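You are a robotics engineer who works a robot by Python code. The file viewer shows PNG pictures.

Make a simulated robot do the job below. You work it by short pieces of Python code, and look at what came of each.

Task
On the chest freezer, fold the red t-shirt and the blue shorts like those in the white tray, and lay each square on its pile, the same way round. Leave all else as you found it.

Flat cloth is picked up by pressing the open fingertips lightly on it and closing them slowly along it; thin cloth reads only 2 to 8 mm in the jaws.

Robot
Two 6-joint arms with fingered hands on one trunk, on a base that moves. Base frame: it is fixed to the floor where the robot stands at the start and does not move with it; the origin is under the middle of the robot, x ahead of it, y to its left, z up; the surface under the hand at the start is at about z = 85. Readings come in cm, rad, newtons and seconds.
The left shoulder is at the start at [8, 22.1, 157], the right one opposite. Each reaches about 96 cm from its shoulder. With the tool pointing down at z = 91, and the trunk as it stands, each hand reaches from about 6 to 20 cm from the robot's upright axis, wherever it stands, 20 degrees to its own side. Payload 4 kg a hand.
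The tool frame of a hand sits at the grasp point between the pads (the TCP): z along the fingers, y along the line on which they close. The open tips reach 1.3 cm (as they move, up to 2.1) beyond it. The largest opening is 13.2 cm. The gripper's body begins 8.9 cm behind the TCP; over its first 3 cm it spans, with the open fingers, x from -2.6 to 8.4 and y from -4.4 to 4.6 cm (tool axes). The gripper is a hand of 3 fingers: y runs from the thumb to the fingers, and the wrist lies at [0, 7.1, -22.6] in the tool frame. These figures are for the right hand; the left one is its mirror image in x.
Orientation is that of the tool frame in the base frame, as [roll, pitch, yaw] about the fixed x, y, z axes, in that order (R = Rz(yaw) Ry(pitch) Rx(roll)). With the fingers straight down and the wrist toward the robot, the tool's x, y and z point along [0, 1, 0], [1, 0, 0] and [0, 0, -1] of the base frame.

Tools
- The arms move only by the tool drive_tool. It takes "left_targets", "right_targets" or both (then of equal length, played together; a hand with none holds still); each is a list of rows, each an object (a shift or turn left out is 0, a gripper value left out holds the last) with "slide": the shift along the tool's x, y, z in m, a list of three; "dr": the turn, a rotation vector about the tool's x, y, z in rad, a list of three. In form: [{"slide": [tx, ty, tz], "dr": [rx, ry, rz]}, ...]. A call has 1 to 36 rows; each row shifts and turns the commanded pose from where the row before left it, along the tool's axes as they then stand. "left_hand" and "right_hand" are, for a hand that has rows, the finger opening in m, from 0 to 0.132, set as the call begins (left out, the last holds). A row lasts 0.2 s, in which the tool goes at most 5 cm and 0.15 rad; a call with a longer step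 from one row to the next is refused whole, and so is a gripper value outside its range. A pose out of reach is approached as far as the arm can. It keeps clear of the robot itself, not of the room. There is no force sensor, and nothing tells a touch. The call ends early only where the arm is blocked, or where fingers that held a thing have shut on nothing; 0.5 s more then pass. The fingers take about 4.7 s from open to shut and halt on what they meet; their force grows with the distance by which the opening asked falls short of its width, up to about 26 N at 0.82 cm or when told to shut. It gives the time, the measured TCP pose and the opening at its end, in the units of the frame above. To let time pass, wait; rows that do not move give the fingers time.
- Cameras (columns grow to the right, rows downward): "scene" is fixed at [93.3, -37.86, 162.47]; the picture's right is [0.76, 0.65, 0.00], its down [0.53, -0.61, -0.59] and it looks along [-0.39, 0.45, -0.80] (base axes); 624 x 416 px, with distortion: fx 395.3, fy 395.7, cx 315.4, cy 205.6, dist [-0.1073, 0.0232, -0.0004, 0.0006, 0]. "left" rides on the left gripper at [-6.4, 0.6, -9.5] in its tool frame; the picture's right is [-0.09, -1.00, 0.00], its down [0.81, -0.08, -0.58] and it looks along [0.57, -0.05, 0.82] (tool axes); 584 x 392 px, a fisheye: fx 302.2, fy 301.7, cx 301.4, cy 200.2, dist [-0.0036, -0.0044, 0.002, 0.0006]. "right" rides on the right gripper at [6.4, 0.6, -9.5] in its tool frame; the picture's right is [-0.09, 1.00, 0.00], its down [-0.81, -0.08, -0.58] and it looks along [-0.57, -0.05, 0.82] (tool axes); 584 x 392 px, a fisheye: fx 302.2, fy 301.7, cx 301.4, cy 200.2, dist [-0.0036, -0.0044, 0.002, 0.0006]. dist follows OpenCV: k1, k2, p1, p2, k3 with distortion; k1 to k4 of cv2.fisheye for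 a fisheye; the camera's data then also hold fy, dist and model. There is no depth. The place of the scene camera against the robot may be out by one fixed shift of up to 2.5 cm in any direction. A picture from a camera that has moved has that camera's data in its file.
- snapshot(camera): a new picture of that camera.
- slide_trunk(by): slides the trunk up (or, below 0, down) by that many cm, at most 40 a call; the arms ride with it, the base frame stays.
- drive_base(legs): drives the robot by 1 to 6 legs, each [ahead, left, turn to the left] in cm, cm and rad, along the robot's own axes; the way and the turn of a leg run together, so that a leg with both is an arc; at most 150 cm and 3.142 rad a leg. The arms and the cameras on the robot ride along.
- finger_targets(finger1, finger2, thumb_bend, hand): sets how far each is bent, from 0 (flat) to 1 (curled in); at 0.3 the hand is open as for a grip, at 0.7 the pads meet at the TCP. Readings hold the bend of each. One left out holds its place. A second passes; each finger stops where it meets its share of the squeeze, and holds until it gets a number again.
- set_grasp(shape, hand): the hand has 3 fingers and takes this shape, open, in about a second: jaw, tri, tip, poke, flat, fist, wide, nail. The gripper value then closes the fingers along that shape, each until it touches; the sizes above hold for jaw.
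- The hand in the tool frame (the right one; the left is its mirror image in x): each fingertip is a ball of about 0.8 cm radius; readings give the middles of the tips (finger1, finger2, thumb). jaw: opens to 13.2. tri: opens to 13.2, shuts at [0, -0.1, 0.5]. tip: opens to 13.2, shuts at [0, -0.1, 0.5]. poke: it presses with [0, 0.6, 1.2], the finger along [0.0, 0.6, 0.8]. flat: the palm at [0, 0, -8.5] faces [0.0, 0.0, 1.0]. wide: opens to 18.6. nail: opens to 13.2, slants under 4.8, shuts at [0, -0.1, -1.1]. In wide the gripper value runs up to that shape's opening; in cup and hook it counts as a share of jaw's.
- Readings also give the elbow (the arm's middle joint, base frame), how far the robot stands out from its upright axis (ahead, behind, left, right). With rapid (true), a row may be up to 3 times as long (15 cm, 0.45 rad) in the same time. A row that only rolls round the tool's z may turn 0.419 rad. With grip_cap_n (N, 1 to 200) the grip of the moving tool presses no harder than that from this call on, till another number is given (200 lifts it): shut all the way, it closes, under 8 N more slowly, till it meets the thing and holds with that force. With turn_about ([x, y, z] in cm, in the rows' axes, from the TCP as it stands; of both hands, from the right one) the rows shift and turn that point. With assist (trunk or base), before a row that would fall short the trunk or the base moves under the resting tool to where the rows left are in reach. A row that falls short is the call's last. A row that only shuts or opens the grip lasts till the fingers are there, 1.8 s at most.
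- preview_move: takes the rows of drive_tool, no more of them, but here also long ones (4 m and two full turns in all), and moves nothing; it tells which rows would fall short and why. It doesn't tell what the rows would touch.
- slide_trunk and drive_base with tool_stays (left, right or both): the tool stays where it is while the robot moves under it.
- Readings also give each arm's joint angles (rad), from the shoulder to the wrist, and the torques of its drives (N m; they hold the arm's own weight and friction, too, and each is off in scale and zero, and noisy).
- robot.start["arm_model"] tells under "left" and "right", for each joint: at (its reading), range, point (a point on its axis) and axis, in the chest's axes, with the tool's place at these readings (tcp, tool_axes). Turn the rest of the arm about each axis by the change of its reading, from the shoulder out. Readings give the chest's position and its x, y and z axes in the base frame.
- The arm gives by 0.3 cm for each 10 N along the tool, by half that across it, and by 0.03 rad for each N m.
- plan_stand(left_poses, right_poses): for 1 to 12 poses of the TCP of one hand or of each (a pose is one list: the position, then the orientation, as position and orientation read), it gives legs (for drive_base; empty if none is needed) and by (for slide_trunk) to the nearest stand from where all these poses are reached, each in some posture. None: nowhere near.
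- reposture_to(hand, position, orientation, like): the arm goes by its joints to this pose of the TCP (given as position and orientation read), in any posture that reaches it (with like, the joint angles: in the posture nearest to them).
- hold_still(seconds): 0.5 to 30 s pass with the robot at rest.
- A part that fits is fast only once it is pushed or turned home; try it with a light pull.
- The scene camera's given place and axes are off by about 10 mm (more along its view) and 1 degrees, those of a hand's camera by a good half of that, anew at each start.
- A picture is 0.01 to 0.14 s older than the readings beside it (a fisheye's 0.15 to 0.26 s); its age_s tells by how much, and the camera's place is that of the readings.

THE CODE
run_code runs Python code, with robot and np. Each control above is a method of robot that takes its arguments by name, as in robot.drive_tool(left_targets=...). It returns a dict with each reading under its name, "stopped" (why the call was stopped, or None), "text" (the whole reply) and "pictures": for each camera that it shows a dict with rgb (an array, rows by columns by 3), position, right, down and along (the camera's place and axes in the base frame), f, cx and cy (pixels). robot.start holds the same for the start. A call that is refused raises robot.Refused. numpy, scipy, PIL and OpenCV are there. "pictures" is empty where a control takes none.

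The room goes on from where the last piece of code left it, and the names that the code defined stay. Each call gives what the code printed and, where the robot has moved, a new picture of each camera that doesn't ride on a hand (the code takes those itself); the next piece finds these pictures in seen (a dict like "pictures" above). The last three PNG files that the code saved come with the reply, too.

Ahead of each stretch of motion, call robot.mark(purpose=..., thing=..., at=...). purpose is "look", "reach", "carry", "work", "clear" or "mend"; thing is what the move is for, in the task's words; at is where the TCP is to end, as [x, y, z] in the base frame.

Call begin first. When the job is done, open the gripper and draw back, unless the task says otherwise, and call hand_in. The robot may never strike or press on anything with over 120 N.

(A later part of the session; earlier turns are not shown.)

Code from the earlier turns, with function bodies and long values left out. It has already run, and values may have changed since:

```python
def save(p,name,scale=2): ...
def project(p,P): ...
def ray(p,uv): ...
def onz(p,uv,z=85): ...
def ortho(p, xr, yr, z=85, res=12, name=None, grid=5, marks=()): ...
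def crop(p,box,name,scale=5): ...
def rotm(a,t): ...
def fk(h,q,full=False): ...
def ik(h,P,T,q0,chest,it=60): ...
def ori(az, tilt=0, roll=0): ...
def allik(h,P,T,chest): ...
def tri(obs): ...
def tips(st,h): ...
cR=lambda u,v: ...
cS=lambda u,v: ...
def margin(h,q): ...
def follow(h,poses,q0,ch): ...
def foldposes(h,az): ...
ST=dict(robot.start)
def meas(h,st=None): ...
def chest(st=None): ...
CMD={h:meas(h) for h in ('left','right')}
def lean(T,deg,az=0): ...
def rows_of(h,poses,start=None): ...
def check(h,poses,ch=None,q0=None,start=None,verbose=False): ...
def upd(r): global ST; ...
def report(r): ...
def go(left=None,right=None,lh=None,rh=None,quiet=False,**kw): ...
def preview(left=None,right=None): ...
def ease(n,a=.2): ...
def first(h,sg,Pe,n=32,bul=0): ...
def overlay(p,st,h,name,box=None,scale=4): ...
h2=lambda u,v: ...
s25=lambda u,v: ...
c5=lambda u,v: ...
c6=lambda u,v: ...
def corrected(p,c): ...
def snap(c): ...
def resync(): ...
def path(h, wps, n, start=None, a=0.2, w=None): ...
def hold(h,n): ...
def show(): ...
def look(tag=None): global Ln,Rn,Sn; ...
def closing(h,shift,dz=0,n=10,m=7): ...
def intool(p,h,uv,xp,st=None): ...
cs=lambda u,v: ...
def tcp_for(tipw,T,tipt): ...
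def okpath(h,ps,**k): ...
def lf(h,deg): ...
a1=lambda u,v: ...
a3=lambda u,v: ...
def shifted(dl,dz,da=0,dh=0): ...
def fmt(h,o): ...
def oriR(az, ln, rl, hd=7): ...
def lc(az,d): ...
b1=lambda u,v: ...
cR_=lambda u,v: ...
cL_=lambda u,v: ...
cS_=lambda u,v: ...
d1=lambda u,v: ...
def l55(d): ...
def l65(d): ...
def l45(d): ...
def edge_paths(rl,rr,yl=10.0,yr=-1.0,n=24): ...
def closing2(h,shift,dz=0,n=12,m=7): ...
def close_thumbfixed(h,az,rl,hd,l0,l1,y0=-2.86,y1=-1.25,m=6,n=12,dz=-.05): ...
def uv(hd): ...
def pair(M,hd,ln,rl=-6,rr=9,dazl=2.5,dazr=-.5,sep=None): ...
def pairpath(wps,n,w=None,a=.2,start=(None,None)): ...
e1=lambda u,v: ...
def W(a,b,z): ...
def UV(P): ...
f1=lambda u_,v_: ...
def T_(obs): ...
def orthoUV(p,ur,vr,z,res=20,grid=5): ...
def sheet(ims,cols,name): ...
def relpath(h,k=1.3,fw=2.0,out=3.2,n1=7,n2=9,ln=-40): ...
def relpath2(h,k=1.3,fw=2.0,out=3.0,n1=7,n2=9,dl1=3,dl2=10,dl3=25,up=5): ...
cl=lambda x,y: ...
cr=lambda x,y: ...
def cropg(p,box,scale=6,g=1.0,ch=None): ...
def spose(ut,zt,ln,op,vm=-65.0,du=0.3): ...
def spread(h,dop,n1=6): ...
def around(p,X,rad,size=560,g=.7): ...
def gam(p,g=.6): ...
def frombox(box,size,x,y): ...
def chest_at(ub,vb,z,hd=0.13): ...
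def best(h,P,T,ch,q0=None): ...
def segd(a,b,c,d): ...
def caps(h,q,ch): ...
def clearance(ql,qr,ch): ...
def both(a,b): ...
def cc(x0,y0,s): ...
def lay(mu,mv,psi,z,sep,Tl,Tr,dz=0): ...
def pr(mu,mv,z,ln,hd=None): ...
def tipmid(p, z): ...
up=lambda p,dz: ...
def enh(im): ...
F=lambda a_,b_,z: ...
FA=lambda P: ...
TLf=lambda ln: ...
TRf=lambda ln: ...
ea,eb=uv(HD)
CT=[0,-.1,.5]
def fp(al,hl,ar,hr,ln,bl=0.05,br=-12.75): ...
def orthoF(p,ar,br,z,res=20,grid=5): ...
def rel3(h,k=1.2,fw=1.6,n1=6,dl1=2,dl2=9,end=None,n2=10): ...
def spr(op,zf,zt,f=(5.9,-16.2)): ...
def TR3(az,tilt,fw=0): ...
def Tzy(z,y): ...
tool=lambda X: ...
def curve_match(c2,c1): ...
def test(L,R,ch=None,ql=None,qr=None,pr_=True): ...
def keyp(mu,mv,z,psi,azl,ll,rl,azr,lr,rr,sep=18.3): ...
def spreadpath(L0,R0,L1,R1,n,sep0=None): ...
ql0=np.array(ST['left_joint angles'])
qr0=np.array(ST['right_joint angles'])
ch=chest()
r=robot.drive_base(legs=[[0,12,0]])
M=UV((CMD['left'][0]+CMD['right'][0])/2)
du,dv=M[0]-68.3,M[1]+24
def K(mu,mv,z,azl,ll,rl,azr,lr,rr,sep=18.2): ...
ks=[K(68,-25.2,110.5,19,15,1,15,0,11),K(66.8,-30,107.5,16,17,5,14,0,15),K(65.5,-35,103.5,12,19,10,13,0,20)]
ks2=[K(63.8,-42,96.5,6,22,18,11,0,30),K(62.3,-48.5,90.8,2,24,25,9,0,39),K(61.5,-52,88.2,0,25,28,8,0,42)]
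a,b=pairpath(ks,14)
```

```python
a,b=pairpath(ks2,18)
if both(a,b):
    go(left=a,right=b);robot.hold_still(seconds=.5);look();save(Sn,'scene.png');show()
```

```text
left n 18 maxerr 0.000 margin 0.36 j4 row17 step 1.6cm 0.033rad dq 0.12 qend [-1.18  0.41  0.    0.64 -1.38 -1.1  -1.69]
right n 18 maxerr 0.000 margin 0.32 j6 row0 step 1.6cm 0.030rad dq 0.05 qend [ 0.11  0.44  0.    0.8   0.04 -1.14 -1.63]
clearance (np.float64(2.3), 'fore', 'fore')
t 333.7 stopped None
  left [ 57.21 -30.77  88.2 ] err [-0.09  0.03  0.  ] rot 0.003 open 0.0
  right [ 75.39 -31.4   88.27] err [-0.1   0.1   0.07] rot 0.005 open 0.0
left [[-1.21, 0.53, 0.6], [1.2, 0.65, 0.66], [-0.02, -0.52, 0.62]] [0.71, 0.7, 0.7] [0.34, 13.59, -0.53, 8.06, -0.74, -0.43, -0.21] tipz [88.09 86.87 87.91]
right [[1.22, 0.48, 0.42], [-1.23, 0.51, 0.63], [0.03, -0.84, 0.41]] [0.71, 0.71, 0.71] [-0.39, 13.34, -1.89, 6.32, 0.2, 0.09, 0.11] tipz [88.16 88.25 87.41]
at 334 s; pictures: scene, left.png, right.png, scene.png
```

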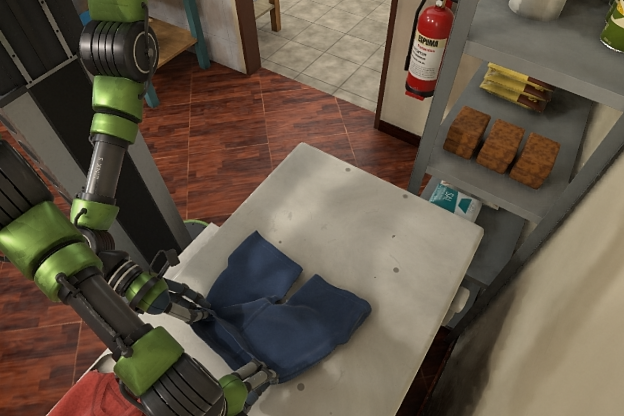

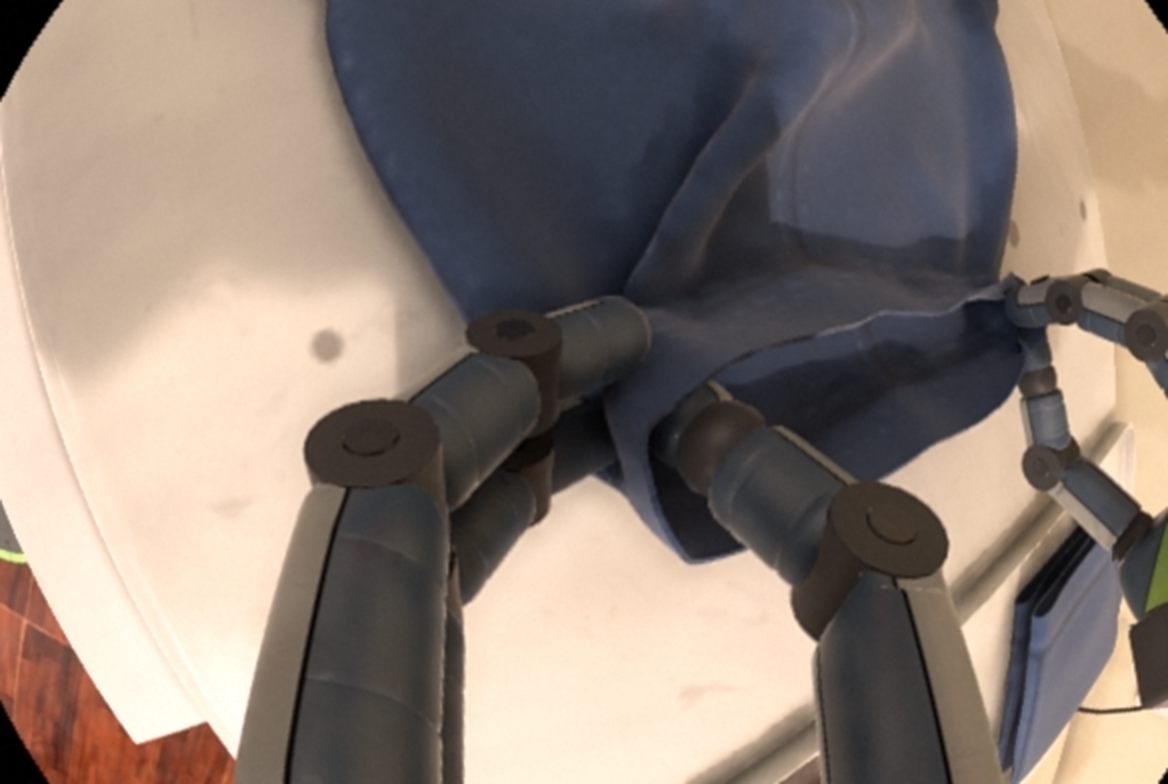

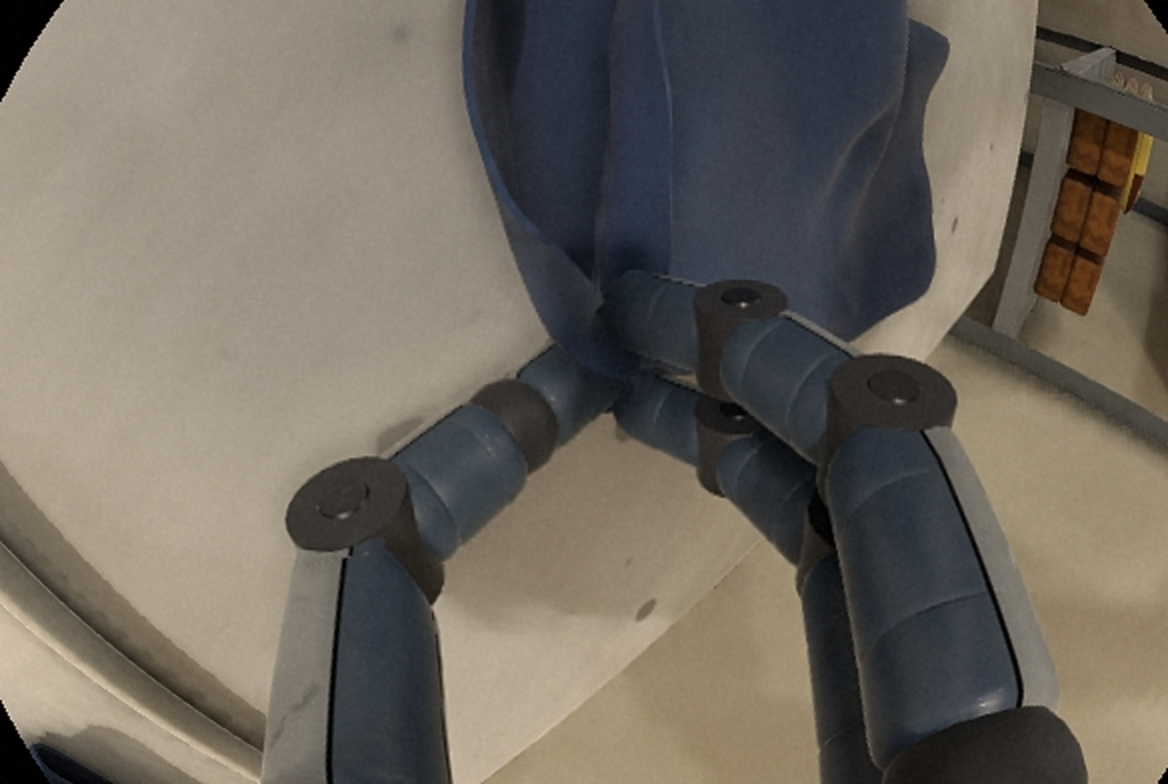

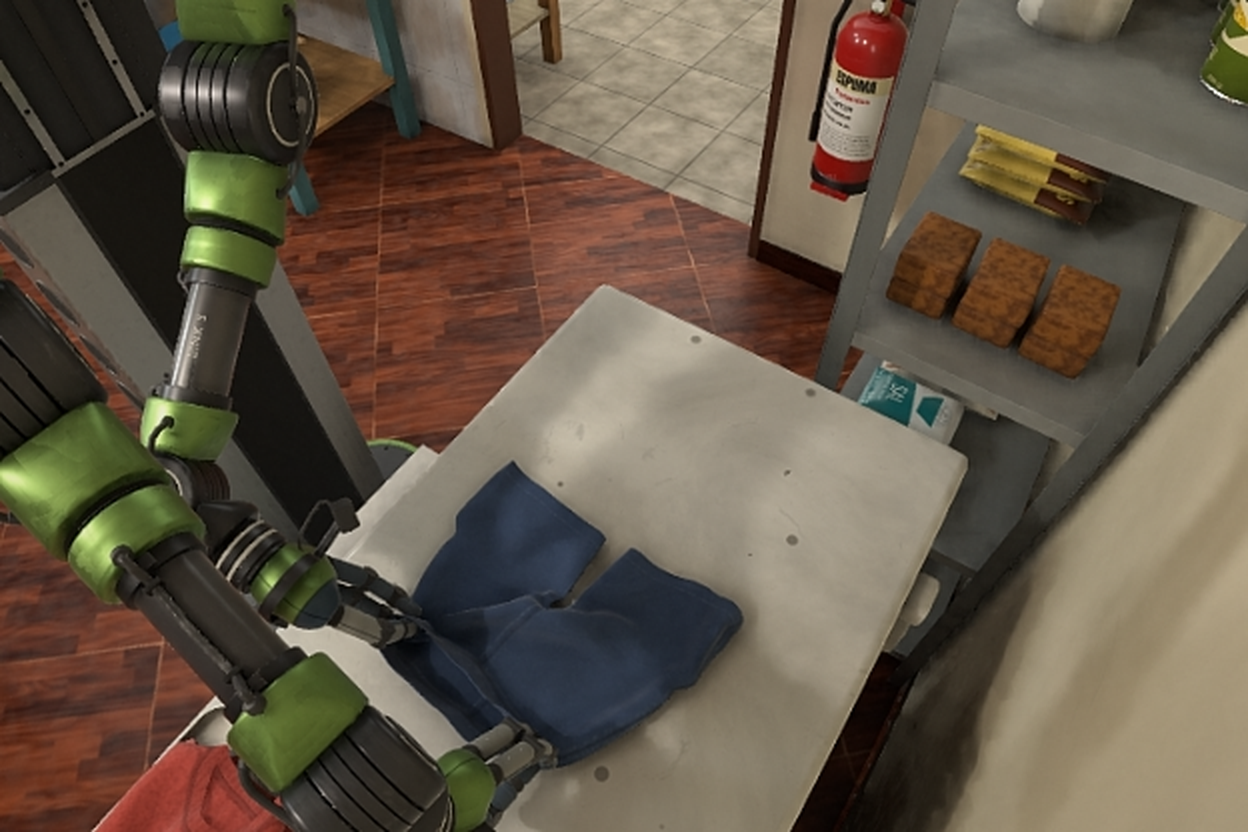

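```python
cropg(Sn,(170,220,390,400),5,.6).save('a.png')
orthoUV(dict(Sn,rgb=(255*(Sn['rgb']/255)**.6).astype(np.uint8)),(40,88),(-48,-5),85.5).save('b.png')
print(UV(CMD['left'][0]),UV(CMD['right'][0]))
for h in ('left','right'): print([np.round(UV(CMD[h][1][:,i]),2) for i in range(3)])
print(CT,ea,eb)
```

```text
[ 52.59 -38.3   88.2 ] [ 70.52 -41.46  88.2 ]
[array([-0.15, -0.87, -0.47]), array([-0.86,  0.35, -0.37]), array([ 0.49,  0.35, -0.8 ])]
[array([-0.99,  0.07, -0.09]), array([-0.01,  0.75,  0.66]), array([ 0.12,  0.66, -0.74])]
[0, -0.1, 0.5] [0.98 0.21 0.  ] [-0.21  0.98  0.  ]
at 334 s; pictures: a.png, b.png
```

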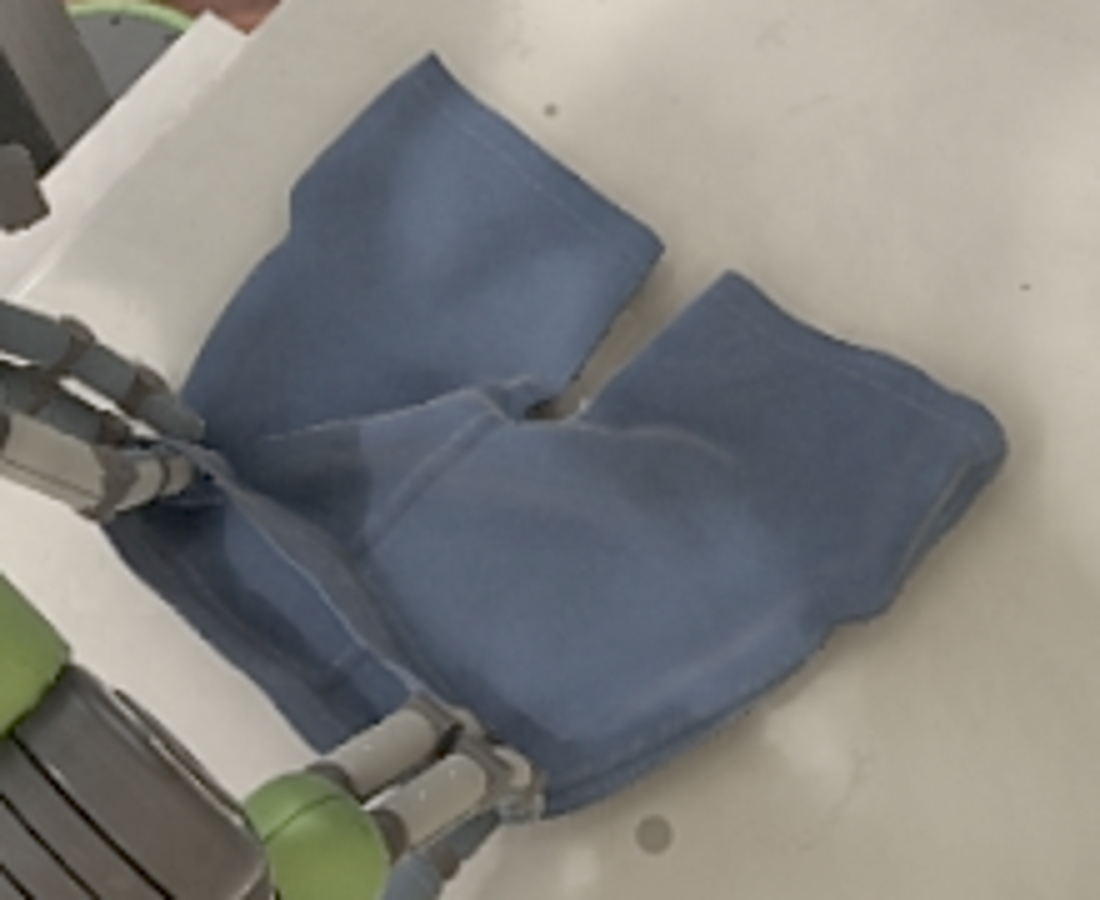

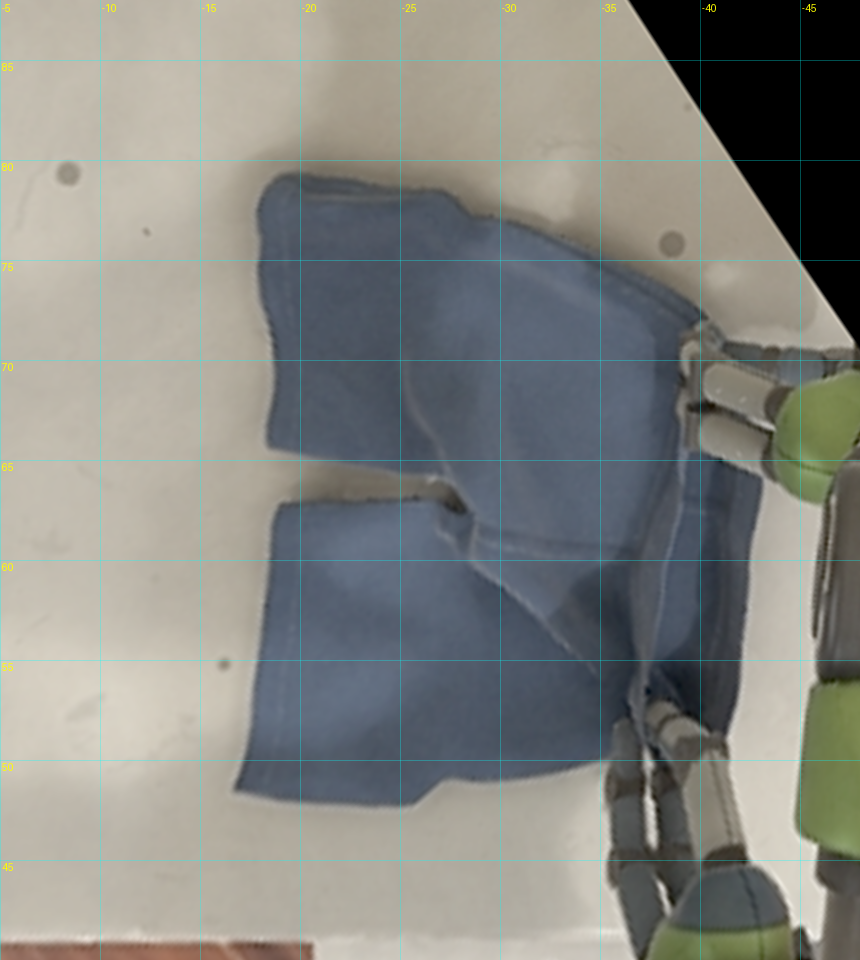

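```python
PL,TL=CMD['left'];PR,TR=CMD['right'];dv_=W(-.17,-.985,0)
# left: sink a little, open, draw the thumb out of the waist
a=[(PL+np.array([0,0,-.55])*min(1,(i+1)/3)+dv_*.15*(i+1),TL) for i in range(5)]
p=a[-1][0]
a+=path('left',[(p-TL[:,2]*2.2+dv_*1.2,TL),(p-TL[:,2]*4.5+dv_*1.4+[0,0,1.5],oriR(180,24,22,-2.2)),(W(47.5,-34,96.5),oriR(184,18,6,0)),(W(47.5,-26,99),oriR(186,14,-5,5))],19,start=a[-1])
th=PR+TR@np.array([0,-.85,.42]);b=[]
for i in range(5):
    s=min(1,(i+1)/4);b.append((tcp_for(th+np.array([0,0,-1.0])*min(1,(i+1)/3)+dv_*.15*(i+1),TR,[0,-.85-1.2*s,.42]),TR))
T2=oriR(100,0,25,-2.2);f2=th+dv_*2.5;f2[2]=87.7
b+=path('right',[(tcp_for(f2,T2,[0,2.05,.5]),T2),(tcp_for(f2+dv_*2.5+[0,0,2.5],T2,[0,2.05,.5]),oriR(108,3,20,-2.2)),(W(66,-46.5,96.5),oriR(135,8,13,0)),(W(60,-45,100),oriR(165,12,8,5))],19,start=b[-1],w=[4,3.5,8,8])
if both(a,b):
    robot.mark(purpose='clear',thing='blue shorts',at=list(map(float,a[-1][0])))
    go(left=a,right=b,lh=2.8,rh=2.5);show();look();save(Sn,'scene.png')
```

```text
left n 24 maxerr 0.000 margin 0.24 j4 row5 step 1.9cm 0.055rad dq 0.16 qend [-0.92 -0.26  0.    1.92 -0.75 -1.06 -2.03]
right n 24 maxerr 0.000 margin 0.40 j4 row23 step 1.8cm 0.108rad dq 0.12 qend [-0.02 -0.19  0.    1.92 -0.23 -0.88 -2.58]
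clearance (np.float64(-2.1), 'fore', 'fore')
at 334 s; pictures: none, as the robot has not moved
```

```python
def clr(a,b,ch=None):
    ch=ch or chest()
    ol=follow('left',a,ST['left_joint angles'],ch);orr=follow('right',b,ST['right_joint angles'],ch)
    print([float(clearance(x[0],y[0],ch)[0]) for x,y in zip(ol,orr)])
clr(a,b)
a=a[:5];b=b[:5];p=a[-1][0]
a+=path('left',[(p-TL[:,2]*2.0+dv_*1.0,TL),(p-TL[:,2]*4.0+dv_*.8+[0,0,1.8],oriR(180,24,18,-2.2)),(W(47.5,-32,96),oriR(184,20,0,0)),(W(47.5,-24,99),oriR(186,16,-6,5))],19,start=a[-1],w=[3,3,5.5,7])
T2=oriR(100,0,32,-2.2)
b+=path('right',[(tcp_for(f2,T2,[0,2.05,.5]),T2),(tcp_for(f2+dv_*2.5+[0,0,2.5],T2,[0,2.05,.5]),oriR(108,3,28,-2.2)),(W(66,-47,96),oriR(135,8,18,0)),(W(60,-45,100),oriR(165,12,8,5))],19,start=b[-1],w=[4,3.5,6,7])
clr(a,b)
if both(a,b):
    robot.mark(purpose='clear',thing='blue shorts',at=list(map(float,a[-1][0])))
    go(left=a,right=b,lh=2.8,rh=2.5);show();look();save(Sn,'scene.png')
```

```text
[6.2, 6.1, 6.0, 5.9, 5.9, 6.0, 6.2, 5.6, 4.8, 3.3, 1.2, -0.5, -1.5, -2.1, -2.0, -0.8, 0.6, 2.2, 4.1, 5.9, 7.8, 9.2, 10.1, 10.3]
[6.2, 6.1, 6.0, 5.9, 5.9, 6.0, 6.3, 6.4, 6.0, 5.4, 3.4, 1.6, 0.3, 0.5, 2.3, 4.7, 6.2, 7.7, 9.0, 10.3, 11.4, 12.1, 12.6, 12.7]
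left n 24 maxerr 0.000 margin 0.23 j4 row6 step 2.9cm 0.079rad dq 0.19 qend [-0.89 -0.32  0.    1.96 -0.78 -0.99 -2.  ]
right n 24 maxerr 0.000 margin 0.40 j4 row23 step 2.0cm 0.117rad dq 0.13 qend [-0.02 -0.19  0.    1.92 -0.23 -0.88 -2.58]
clearance (np.float64(0.3), 'fore', 'upper')
at 334 s; pictures: none, as the robot has not moved
```

```python
a=a[:5];b=b[:5];p=a[-1][0]
a+=path('left',[(p-TL[:,2]*2.0+dv_*1.0,oriR(178,25,24,-2.2)),(p-TL[:,2]*3.8+dv_*.8+[0,0,1.6],oriR(180,27,10,-2.2)),(W(47.5,-31,95),oriR(184,22,-3,0)),(W(47.5,-24,99),oriR(186,16,-6,5))],19,start=a[-1],w=[3,3,5.5,7])
T2=oriR(100,0,32,-2.2)
b+=path('right',[(tcp_for(f2,T2,[0,2.05,.5]),T2),(tcp_for(f2+dv_*2.5+[0,0,2.5],T2,[0,2.05,.5]),oriR(104,0,30,-2.2)),(W(67,-47.5,96.5),oriR(128,4,22,0)),(W(60,-45,100),oriR(165,12,8,5))],19,start=b[-1],w=[4,3.5,5.5,7])
clr(a,b)
if both(a,b):
    robot.mark(purpose='clear',thing='blue shorts',at=list(map(float,a[-1][0])))
    go(left=a,right=b,lh=2.8,rh=2.5);show();look();save(Sn,'scene.png')
```

```text
[6.2, 6.1, 6.0, 5.9, 5.9, 6.0, 6.4, 6.8, 6.6, 6.2, 5.2, 4.1, 3.4, 3.6, 5.2, 7.2, 8.7, 10.0, 10.9, 11.6, 12.2, 12.5, 12.7, 12.7]
left n 24 maxerr 0.000 margin 0.24 j4 row4 step 3.1cm 0.107rad dq 0.17 qend [-0.89 -0.32  0.    1.96 -0.78 -0.99 -2.  ]
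right n 24 maxerr 0.000 margin 0.40 j4 row23 step 2.1cm 0.136rad dq 0.14 qend [-0.02 -0.19  0.    1.92 -0.23 -0.88 -2.58]
clearance (np.float64(3.4), 'fore', 'upper')
t 340.2 stopped None
  left [ 50.22 -17.21  99.02] err [-0.1   0.12  0.02] rot 0.005 open 2.86
  right [ 65.47 -36.23 100.02] err [-0.08  0.21  0.02] rot 0.004 open 2.52
left [[-1.11, 2.23, 0.46], [1.22, 2.23, 0.52], [0.01, -2.29, 0.35]] [0.62, 0.61, 0.61] [-0.31, 3.39, -0.4, 9.16, -0.55, 0.28, -0.08] tipz [97.84 98.04 99.32]
right [[1.19, 2.01, 0.51], [-1.22, 2.02, 0.45], [0.04, -2.19, 0.45]] [0.63, 0.63, 0.62] [0.37, 3.8, -0.88, 7.88, -0.1, 0.62, 0.1] tipz [99.   99.53 99.9 ]
at 340 s; pictures: scene, left.png, right.png, scene.png
```

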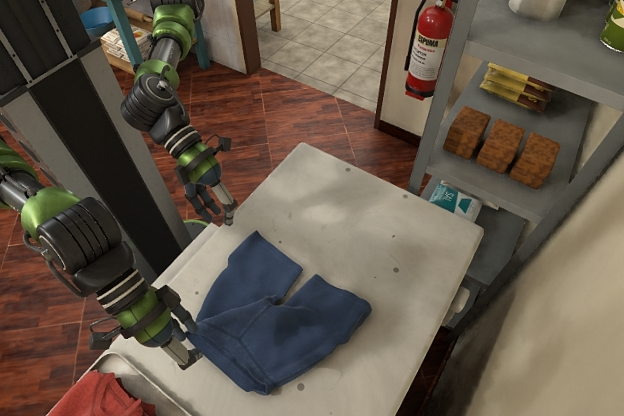

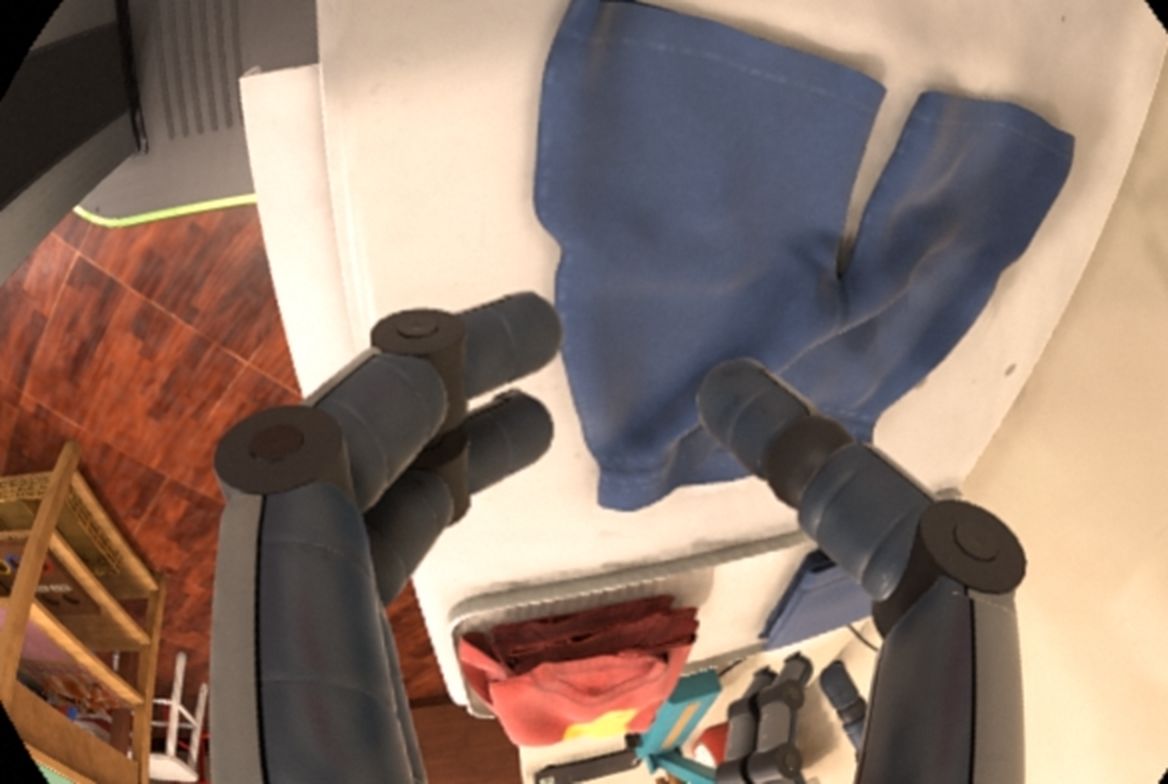

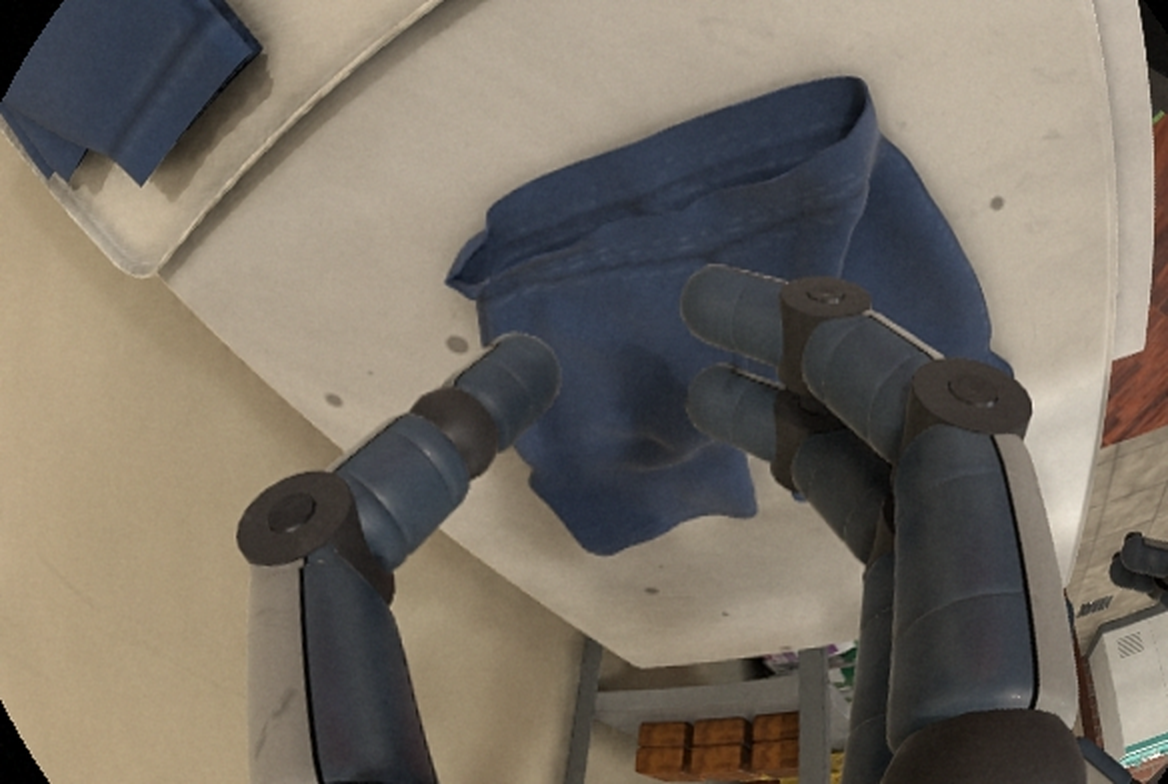

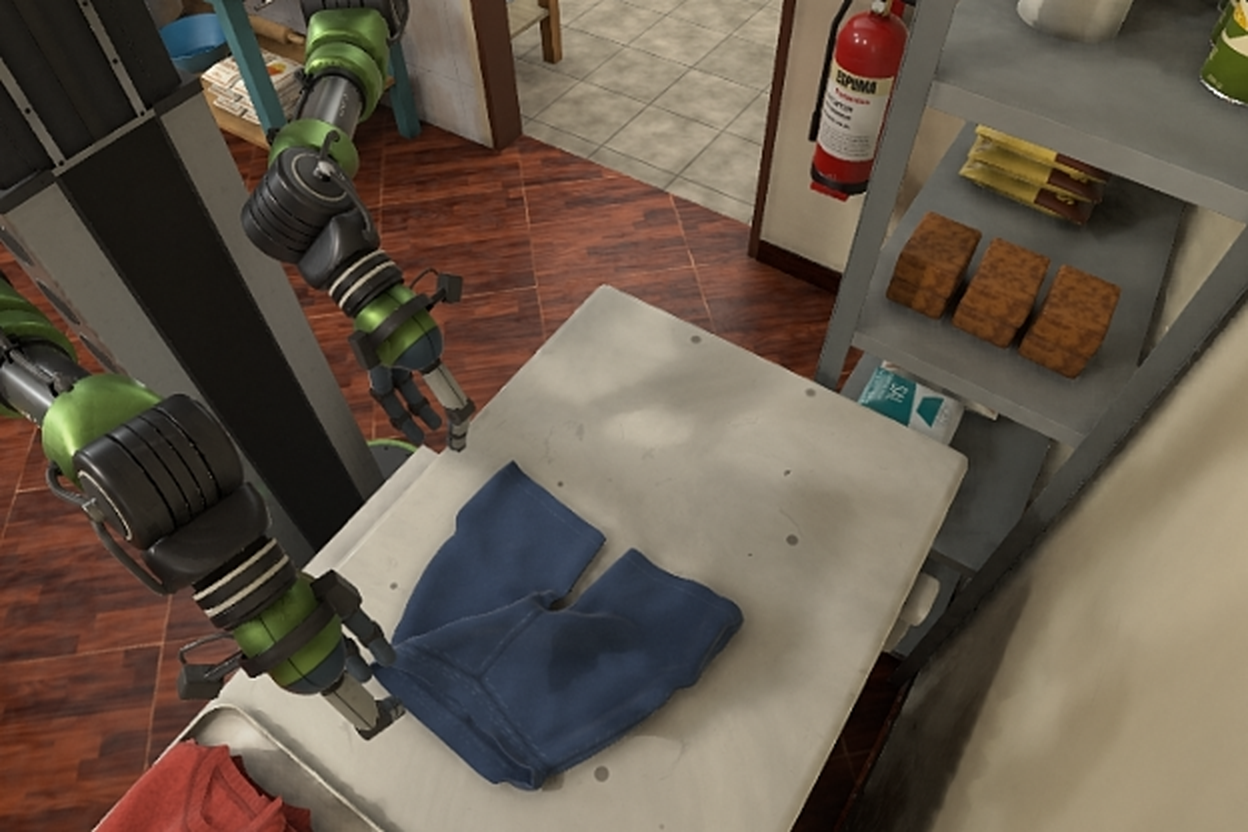

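```python
G_=lambda p,g=.6:dict(p,rgb=(255*(p['rgb']/255)**g).astype(np.uint8))
orthoUV(G_(Sn),(42,84),(-48,-12),85.4,res=24).save('a.png')
orthoUV(G_(Ln),(42,84),(-48,-12),85.4,res=24).save('b.png')
cropg(Rn,(210,20,520,200),4,.55).save('c.png')
```

```text
at 340 s; pictures: a.png, b.png, c.png
```

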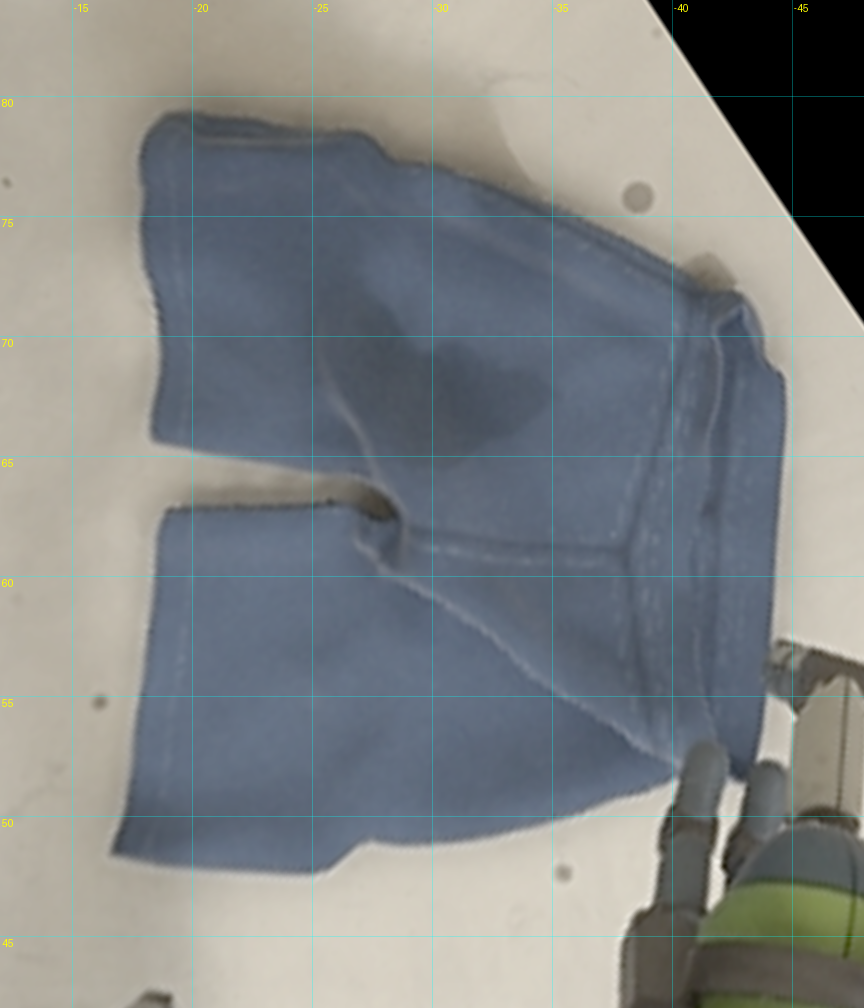

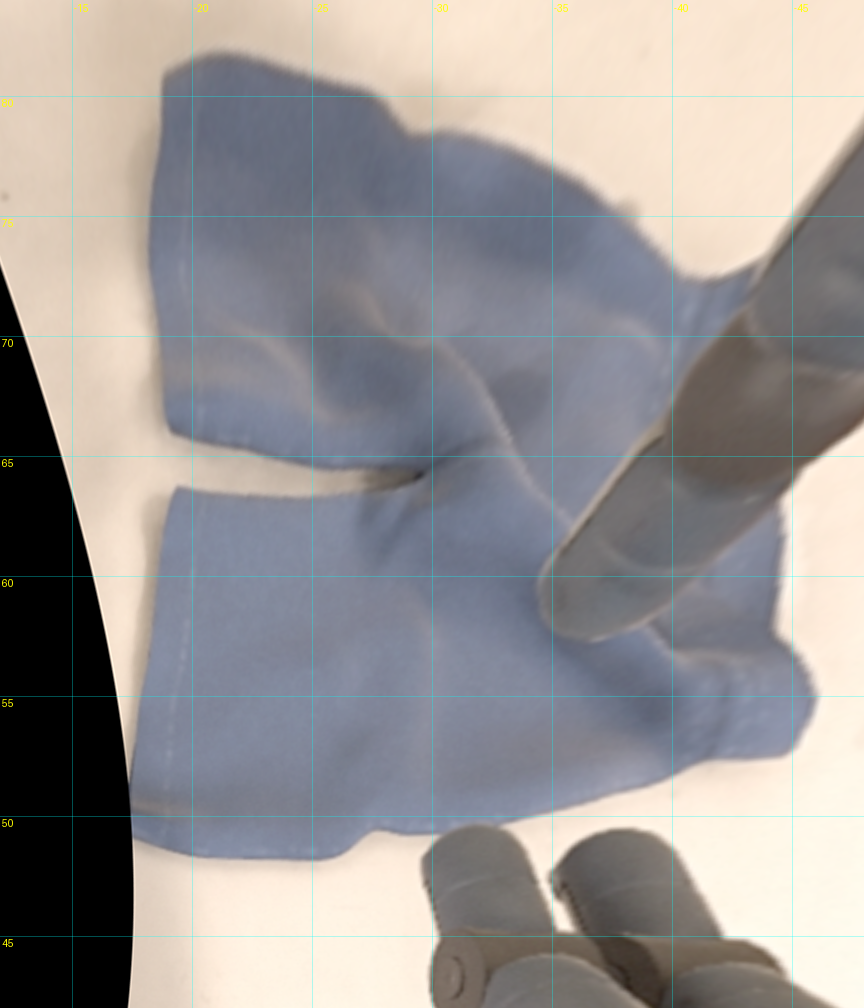

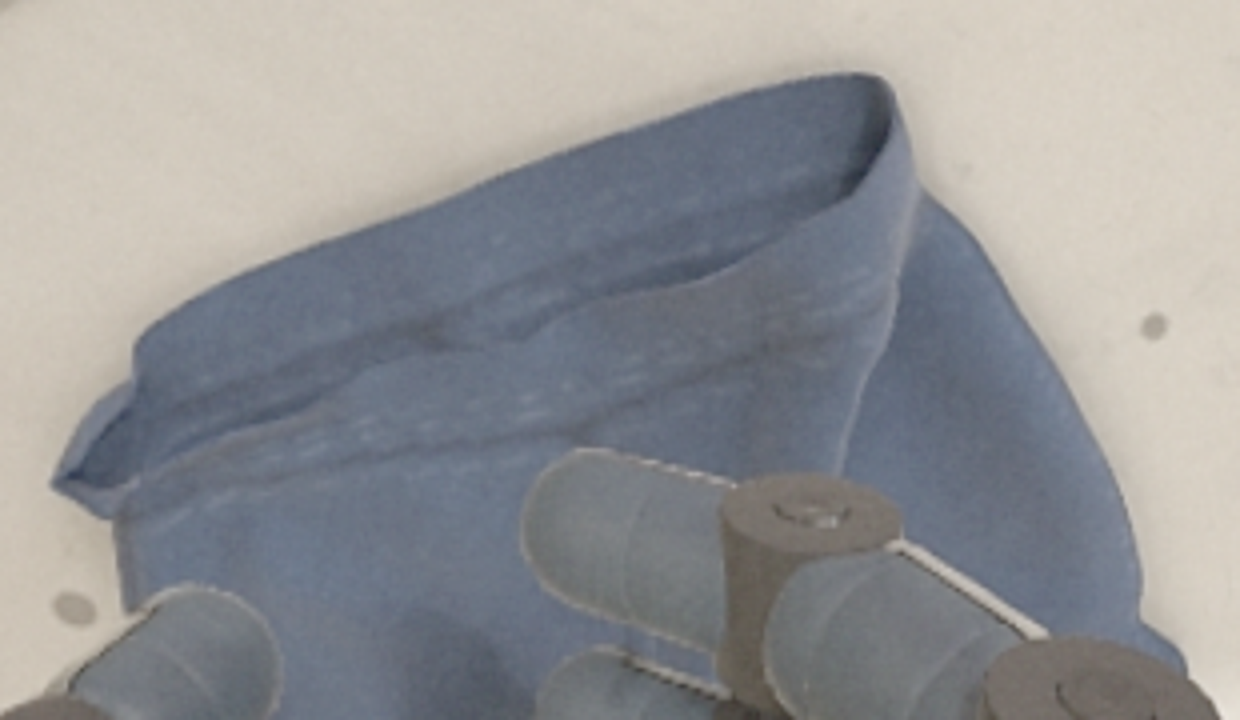

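```python
import linecache
ks_=[k for k in linecache.cache if k.startswith('<')]
print(len(ks_),ks_[-5:],fp.__code__.co_filename)
i0=ks_.index(fp.__code__.co_filename)
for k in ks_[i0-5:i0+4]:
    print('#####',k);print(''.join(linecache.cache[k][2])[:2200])
```

```text
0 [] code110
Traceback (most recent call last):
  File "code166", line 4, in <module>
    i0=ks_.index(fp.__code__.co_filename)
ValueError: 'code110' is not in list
at 340 s; pictures: none, as the robot has not moved
```

```python
c=lambda x,y:np.array([210+x/4,20+y/4])
for nm,px in dict(backseam=(435,335),backtop1=(430,207),backnear=(850,73),backfar=(140,345),Bcorner=(55,485),frontseam=(575,435)).items(): print(nm,np.round(UV(onz(Rn,c(*px),85.4)[0]),1))
for n,obs in [('loop top',[(Rn,c(865,185)),(Ln,h2(632,508))]),('B waist corner',[(Rn,c(55,485)),(Sn,h2(532,785))]),('A hem corner',[(Ln,h2(572,0)),(Sn,h2(512,461))]),('B hem',[(Ln,h2(1072,138)),(Sn,h2(738,605)),(Rn,h2(605,553))]),('A inner',[(Ln,h2(885,90)),(Sn,h2(606,538))]),('B inner',[(Ln,h2(920,96)),(Sn,h2(632,547)),(Rn,h2(754,516))])]:
    X,e=tri(obs);print(n,np.round(UV(X),1),e)
HD=2.8;O=W(62.6,-41.2,0);ea,eb=uv(HD)
print([np.round(FA(W(*p,85)),1) for p in [(63.7,-28.5),(64.5,-18.7),(48.3,-22.5),(52.2,-41),(72.3,-41),(79,-23)]])
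b_=ST['robot x, y, heading'];ub,vb,_=UV(np.array([b_[0],b_[1],0]));print(ub,vb)
TLf=lambda ln:oriR(HD+183,ln,-5,HD);TRf=lambda ln:oriR(HD+176,ln,5,HD)
for cz in (150,142,136,130,124):
    ch=chest_at(ub,vb,cz,b_[2]);s=''
    for n,w_ in [('pin',fp(-14.8,1,-9.8,1,0,18.6,0)),('top',fp(0,14,0,9,-10,18.6,0)),('r25',fp(14.4,3.3,9.2,3.2,-25,18.6,0)),('r35',fp(14.4,3.3,9.2,3.2,-35,18.6,0)),('out',fp(18,3.3,12.7,3.2,-26,18.6,0))]:
        ql,el,ml=best('left',*w_[0],ch);qr,er,mr=best('right',*w_[1],ch)
        s+=' | %s L%.2f/%.2fj%d R%.2f/%.2fj%d'%(n,el,ml[0],ml[1]+1,er,mr[0],mr[1]+1)
    print(cz,s)
```

```text
backseam [ 62.7 -41.5  85.4]
backtop1 [ 61.3 -44.2  85.4]
backnear [ 52.5 -43.5  85.4]
backfar [ 68.7 -44.4  85.4]
Bcorner [ 73.1 -42.3  85.4]
frontseam [ 61.1 -37.9  85.4]
loop top [ 53.4 -42.3  88. ] [1.6, 1.1]
B waist corner [ 71.6 -43.   87.4] [0.3, 0.1]
A hem corner [ 48.9 -17.3  86.5] [2.0, 0.6]
B hem [ 78.  -18.5  86.9] [1.9, 1.2, 2.0]
A inner [ 63.  -19.2  86.2] [0.7, 0.3]
B inner [ 65.8 -18.9  86.2] [5.6, 1.5, 2.3]
[array([-0. , 12.7, 85. ]), array([-0.1, 22.6, 85. ]), array([-15.9,  17.4,  85. ]), array([-10.4,  -0.7,  85. ]), array([ 9.6,  1. , 85. ]), array([14.8, 19.6, 85. ])]
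10.207894525571831 -22.816471886661194
150  | pin L0.00/0.54j4 R0.00/0.24j7 | top L0.00/0.26j7 R0.00/0.10j7 | r25 L0.18/-0.25j4 R0.00/0.04j7 | r35 L0.31/-0.22j4 R0.02/-0.18j4 | out L0.29/-0.25j4 R0.00/0.02j7
142  | pin L0.00/0.31j4 R0.00/0.20j7 | top L0.00/0.24j7 R0.00/0.09j7 | r25 L0.08/-0.12j4 R0.00/0.04j7 | r35 L0.20/-0.10j4 R0.00/0.02j7 | out L0.19/-0.14j4 R0.00/0.03j7
136  | pin L0.00/0.16j4 R0.00/0.10j4 | top L0.00/0.22j7 R0.00/0.08j7 | r25 L0.00/0.16j7 R0.00/0.04j7 | r35 L0.12/0.13j7 R0.00/0.03j7 | out L0.11/0.14j7 R0.00/0.03j7
130  | pin L0.00/0.04j4 R0.00/-0.02j4 | top L0.00/0.10j6 R0.00/0.07j7 | r25 L0.00/0.15j7 R0.00/0.04j7 | r35 L0.07/0.13j7 R0.00/0.03j7 | out L0.06/0.14j7 R0.00/0.03j7
124  | pin L0.00/-0.06j4 R0.00/-0.12j4 | top L0.05/0.00j6 R0.02/0.00j6 | r25 L0.00/0.15j7 R0.00/0.04j7 | r35 L0.02/-0.20j4 R0.00/0.04j7 | out L0.01/-0.13j4 R0.00/0.04j7
at 340 s; pictures: none, as the robot has not moved
```

```python
TLf=lambda ln:oriR(HD+184,ln,-5,HD);TRf=lambda ln:oriR(HD+176,ln,5,HD)
for vb_ in (-35,-38):
  for cz in (142,138,135,132):
    ch=chest_at(ub,vb_,cz,b_[2]);s=''
    for n,w_ in [('pin',fp(-14.8,1,-9.8,1,-6,18.6,0)),('lift',fp(-13,7,-9,5,-12,18.6,0)),('top',fp(-1.5,14,-1.5,9,-15,18.6,0)),('r25',fp(12.9,3.3,7.7,3.2,-28,18.6,0)),('r35',fp(12.9,3.3,7.7,3.2,-35,18.6,0)),('out',fp(16.5,3.3,11.2,3.2,-20,18.6,0))]:
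        ql,el,ml=best('left',*w_[0],ch);qr,er,mr=best('right',*w_[1],ch)
        s+=' | %s L%.2f/%.2fj%d R%.2f/%.2fj%d'%(n,el,ml[0],ml[1]+1,er,mr[0],mr[1]+1)
    print(vb_,cz,s)
```

```text
-35 142  | pin L0.00/0.10j7 R0.00/0.38j4 | lift L0.00/0.06j7 R0.00/0.36j4 | top L0.00/0.03j7 R0.00/0.33j7 | r25 L0.02/0.00j7 R0.00/0.25j7 | r35 L0.08/0.00j7 R0.00/0.22j7 | out L0.01/0.00j7 R0.00/0.26j7
-35 138  | pin L0.00/0.09j7 R0.00/0.29j4 | lift L0.00/0.06j7 R0.00/0.28j4 | top L0.00/0.03j7 R0.00/0.29j6 | r25 L0.01/0.00j7 R0.00/0.24j7 | r35 L0.03/-0.13j4 R0.00/0.23j7 | out L0.01/0.00j7 R0.00/0.25j7
-35 135  | pin L0.00/0.06j4 R0.00/0.22j4 | lift L0.00/0.04j4 R0.00/0.22j4 | top L0.00/0.03j7 R0.00/0.21j6 | r25 L0.01/0.00j7 R0.00/0.24j7 | r35 L0.03/0.00j7 R0.00/0.23j7 | out L0.00/0.00j7 R0.00/0.25j7
-35 132  | pin L0.00/-0.01j4 R0.00/0.17j4 | lift L0.00/-0.00j4 R0.00/0.18j4 | top L0.00/0.02j6 R0.00/0.13j6 | r25 L0.01/0.00j7 R0.00/0.24j7 | r35 L0.02/0.00j7 R0.00/0.23j7 | out L0.00/0.00j7 R0.00/0.24j7
-38 142  | pin L0.01/0.00j7 R0.00/0.43j4 | lift L0.02/0.00j7 R0.00/0.40j4 | top L0.03/0.00j7 R0.00/0.39j7 | r25 L0.07/0.00j7 R0.00/0.30j7 | r35 L0.11/0.00j7 R0.00/0.27j7 | out L0.06/0.00j7 R0.00/0.31j7
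-38 138  | pin L0.01/0.00j7 R0.00/0.33j4 | lift L0.02/0.00j7 R0.00/0.32j4 | top L0.02/0.00j7 R0.00/0.29j6 | r25 L0.06/0.00j7 R0.00/0.29j7 | r35 L0.08/-0.06j4 R0.00/0.27j7 | out L0.06/0.00j7 R0.00/0.30j7
-38 135  | pin L0.01/0.00j7 R0.00/0.27j4 | lift L0.02/0.00j7 R0.00/0.27j4 | top L0.02/0.00j7 R0.00/0.21j6 | r25 L0.06/0.00j7 R0.00/0.29j7 | r35 L0.07/0.00j7 R0.00/0.27j7 | out L0.05/0.00j7 R0.00/0.30j7
-38 132  | pin L0.01/-0.02j4 R0.00/0.21j4 | lift L0.01/-0.02j4 R0.00/0.20j6 | top L0.02/0.00j7 R0.00/0.14j6 | r25 L0.06/0.00j7 R0.00/0.29j7 | r35 L0.07/0.00j7 R0.00/0.27j7 | out L0.05/0.00j7 R0.00/0.29j7
at 340 s; pictures: none, as the robot has not moved
```

```python
TLf=lambda ln:oriR(HD+190,ln,-5,HD);TRf=lambda ln:oriR(HD+175,ln,5,HD)
pinL=(tcp_for(W(51.0,-22.4,86.05),TLf(-3),[0,-2.3,.42]),TLf(-3));pinR=(tcp_for(W(54.4,-41.0,86.15),TRf(-2),[0,-2.3,.42]),TRf(-2))
print(UV(pinL[0]),UV(pinR[0]))
ch=chest_at(ub,-32,137.5,b_[2])
pre=up((pinL,pinR),5.0)
for n,w_ in [('pre',pre),('pin',(pinL,pinR)),('lift',fp(-14,7,-10,5,-12,18.6,0)),('top',fp(-2.5,14,-2.5,9,-15,18.6,0)),('r30',fp(11.9,3.3,6.7,3.2,-30,18.6,0)),('out',fp(15.5,3.3,10.2,3.2,-21,18.6,0))]:
    print(n);test(*w_,ch=ch)
a,b=pairpath([pre],9)
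if both(a,b):
    robot.mark(purpose='reach',thing='blue shorts (near side seam)',at=list(map(float,pinR[0])))
    r=go(a,b,3.2,3.2)
    r=robot.drive_base(legs=[[0,-9,0]],tool_stays='both');upd(r);print(r['stopped'],r['robot x, y, heading'])
    r=robot.slide_trunk(by=137.5-ST['chest position'][2],tool_stays='both');upd(r);print(r['stopped'],ST['chest position'],meas('left')[0]-CMD['left'][0],meas('right')[0]-CMD['right'][0]);resync()
    look();show()
```

```text
[ 48.74 -22.55  86.62] [ 52.15 -40.65  86.67]
pre
   True L e0.000 m-0.00 j4 R e0.000 m0.09 j4 (np.float64(9.4), 'fore', 'fore')
pin
   True L e0.000 m0.11 j4 R e0.000 m0.20 j4 (np.float64(9.4), 'fore', 'fore')
lift
   True L e0.000 m0.09 j4 R e0.000 m0.21 j4 (np.float64(10.4), 'fore', 'fore')
top
   True L e0.000 m0.14 j6 R e0.000 m0.26 j6 (np.float64(10.5), 'fore', 'fore')
r30
   True L e0.000 m0.13 j7 R e0.000 m0.21 j7 (np.float64(10.3), 'fore', 'fore')
out
   True L e0.000 m0.15 j7 R e0.000 m0.22 j7 (np.float64(10.4), 'fore', 'fore')
left n 9 maxerr 0.000 margin 0.37 j4 row0 step 1.1cm 0.049rad dq 0.05 qend [-0.68 -0.15  0.    1.69 -0.43 -1.06 -2.22]
right n 9 maxerr 0.000 margin 0.25 j7 row8 step 1.7cm 0.047rad dq 0.03 qend [-0.14 -0.25  0.    1.78 -0.15 -0.88 -2.75]
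clearance (np.float64(9.4), 'fore', 'fore')
t 342.6 stopped None
  left [ 51.29 -15.65  91.67] err [-0.06  0.08  0.05] rot 0.005 open 3.22
  right [ 57.1  -33.    91.75] err [-0.08  0.19  0.08] rot 0.005 open 3.15
None [14.27, -30.25, 0.132]
None [14.44, -30.0, 137.54] [-0.15  0.33  0.05] [-0.19  0.43  0.14]
left [[-1.15, 2.31, 0.49], [1.12, 2.37, 0.53], [-0.01, -2.5, 0.34]] [0.61, 0.6, 0.6] [0.46, 4.85, -0.57, 8.75, -0.19, 0.28, -0.14] tipz [91.25 91.38 91.17]
right [[1.18, 2.39, 0.49], [-1.27, 2.4, 0.51], [0.03, -2.5, 0.35]] [0.61, 0.6, 0.61] [0.4, 4.44, -0.88, 7.42, -0.08, 0.43, 0.11] tipz [91.33 91.52 91.35]
at 349 s; pictures: scene, left.png, right.png
```

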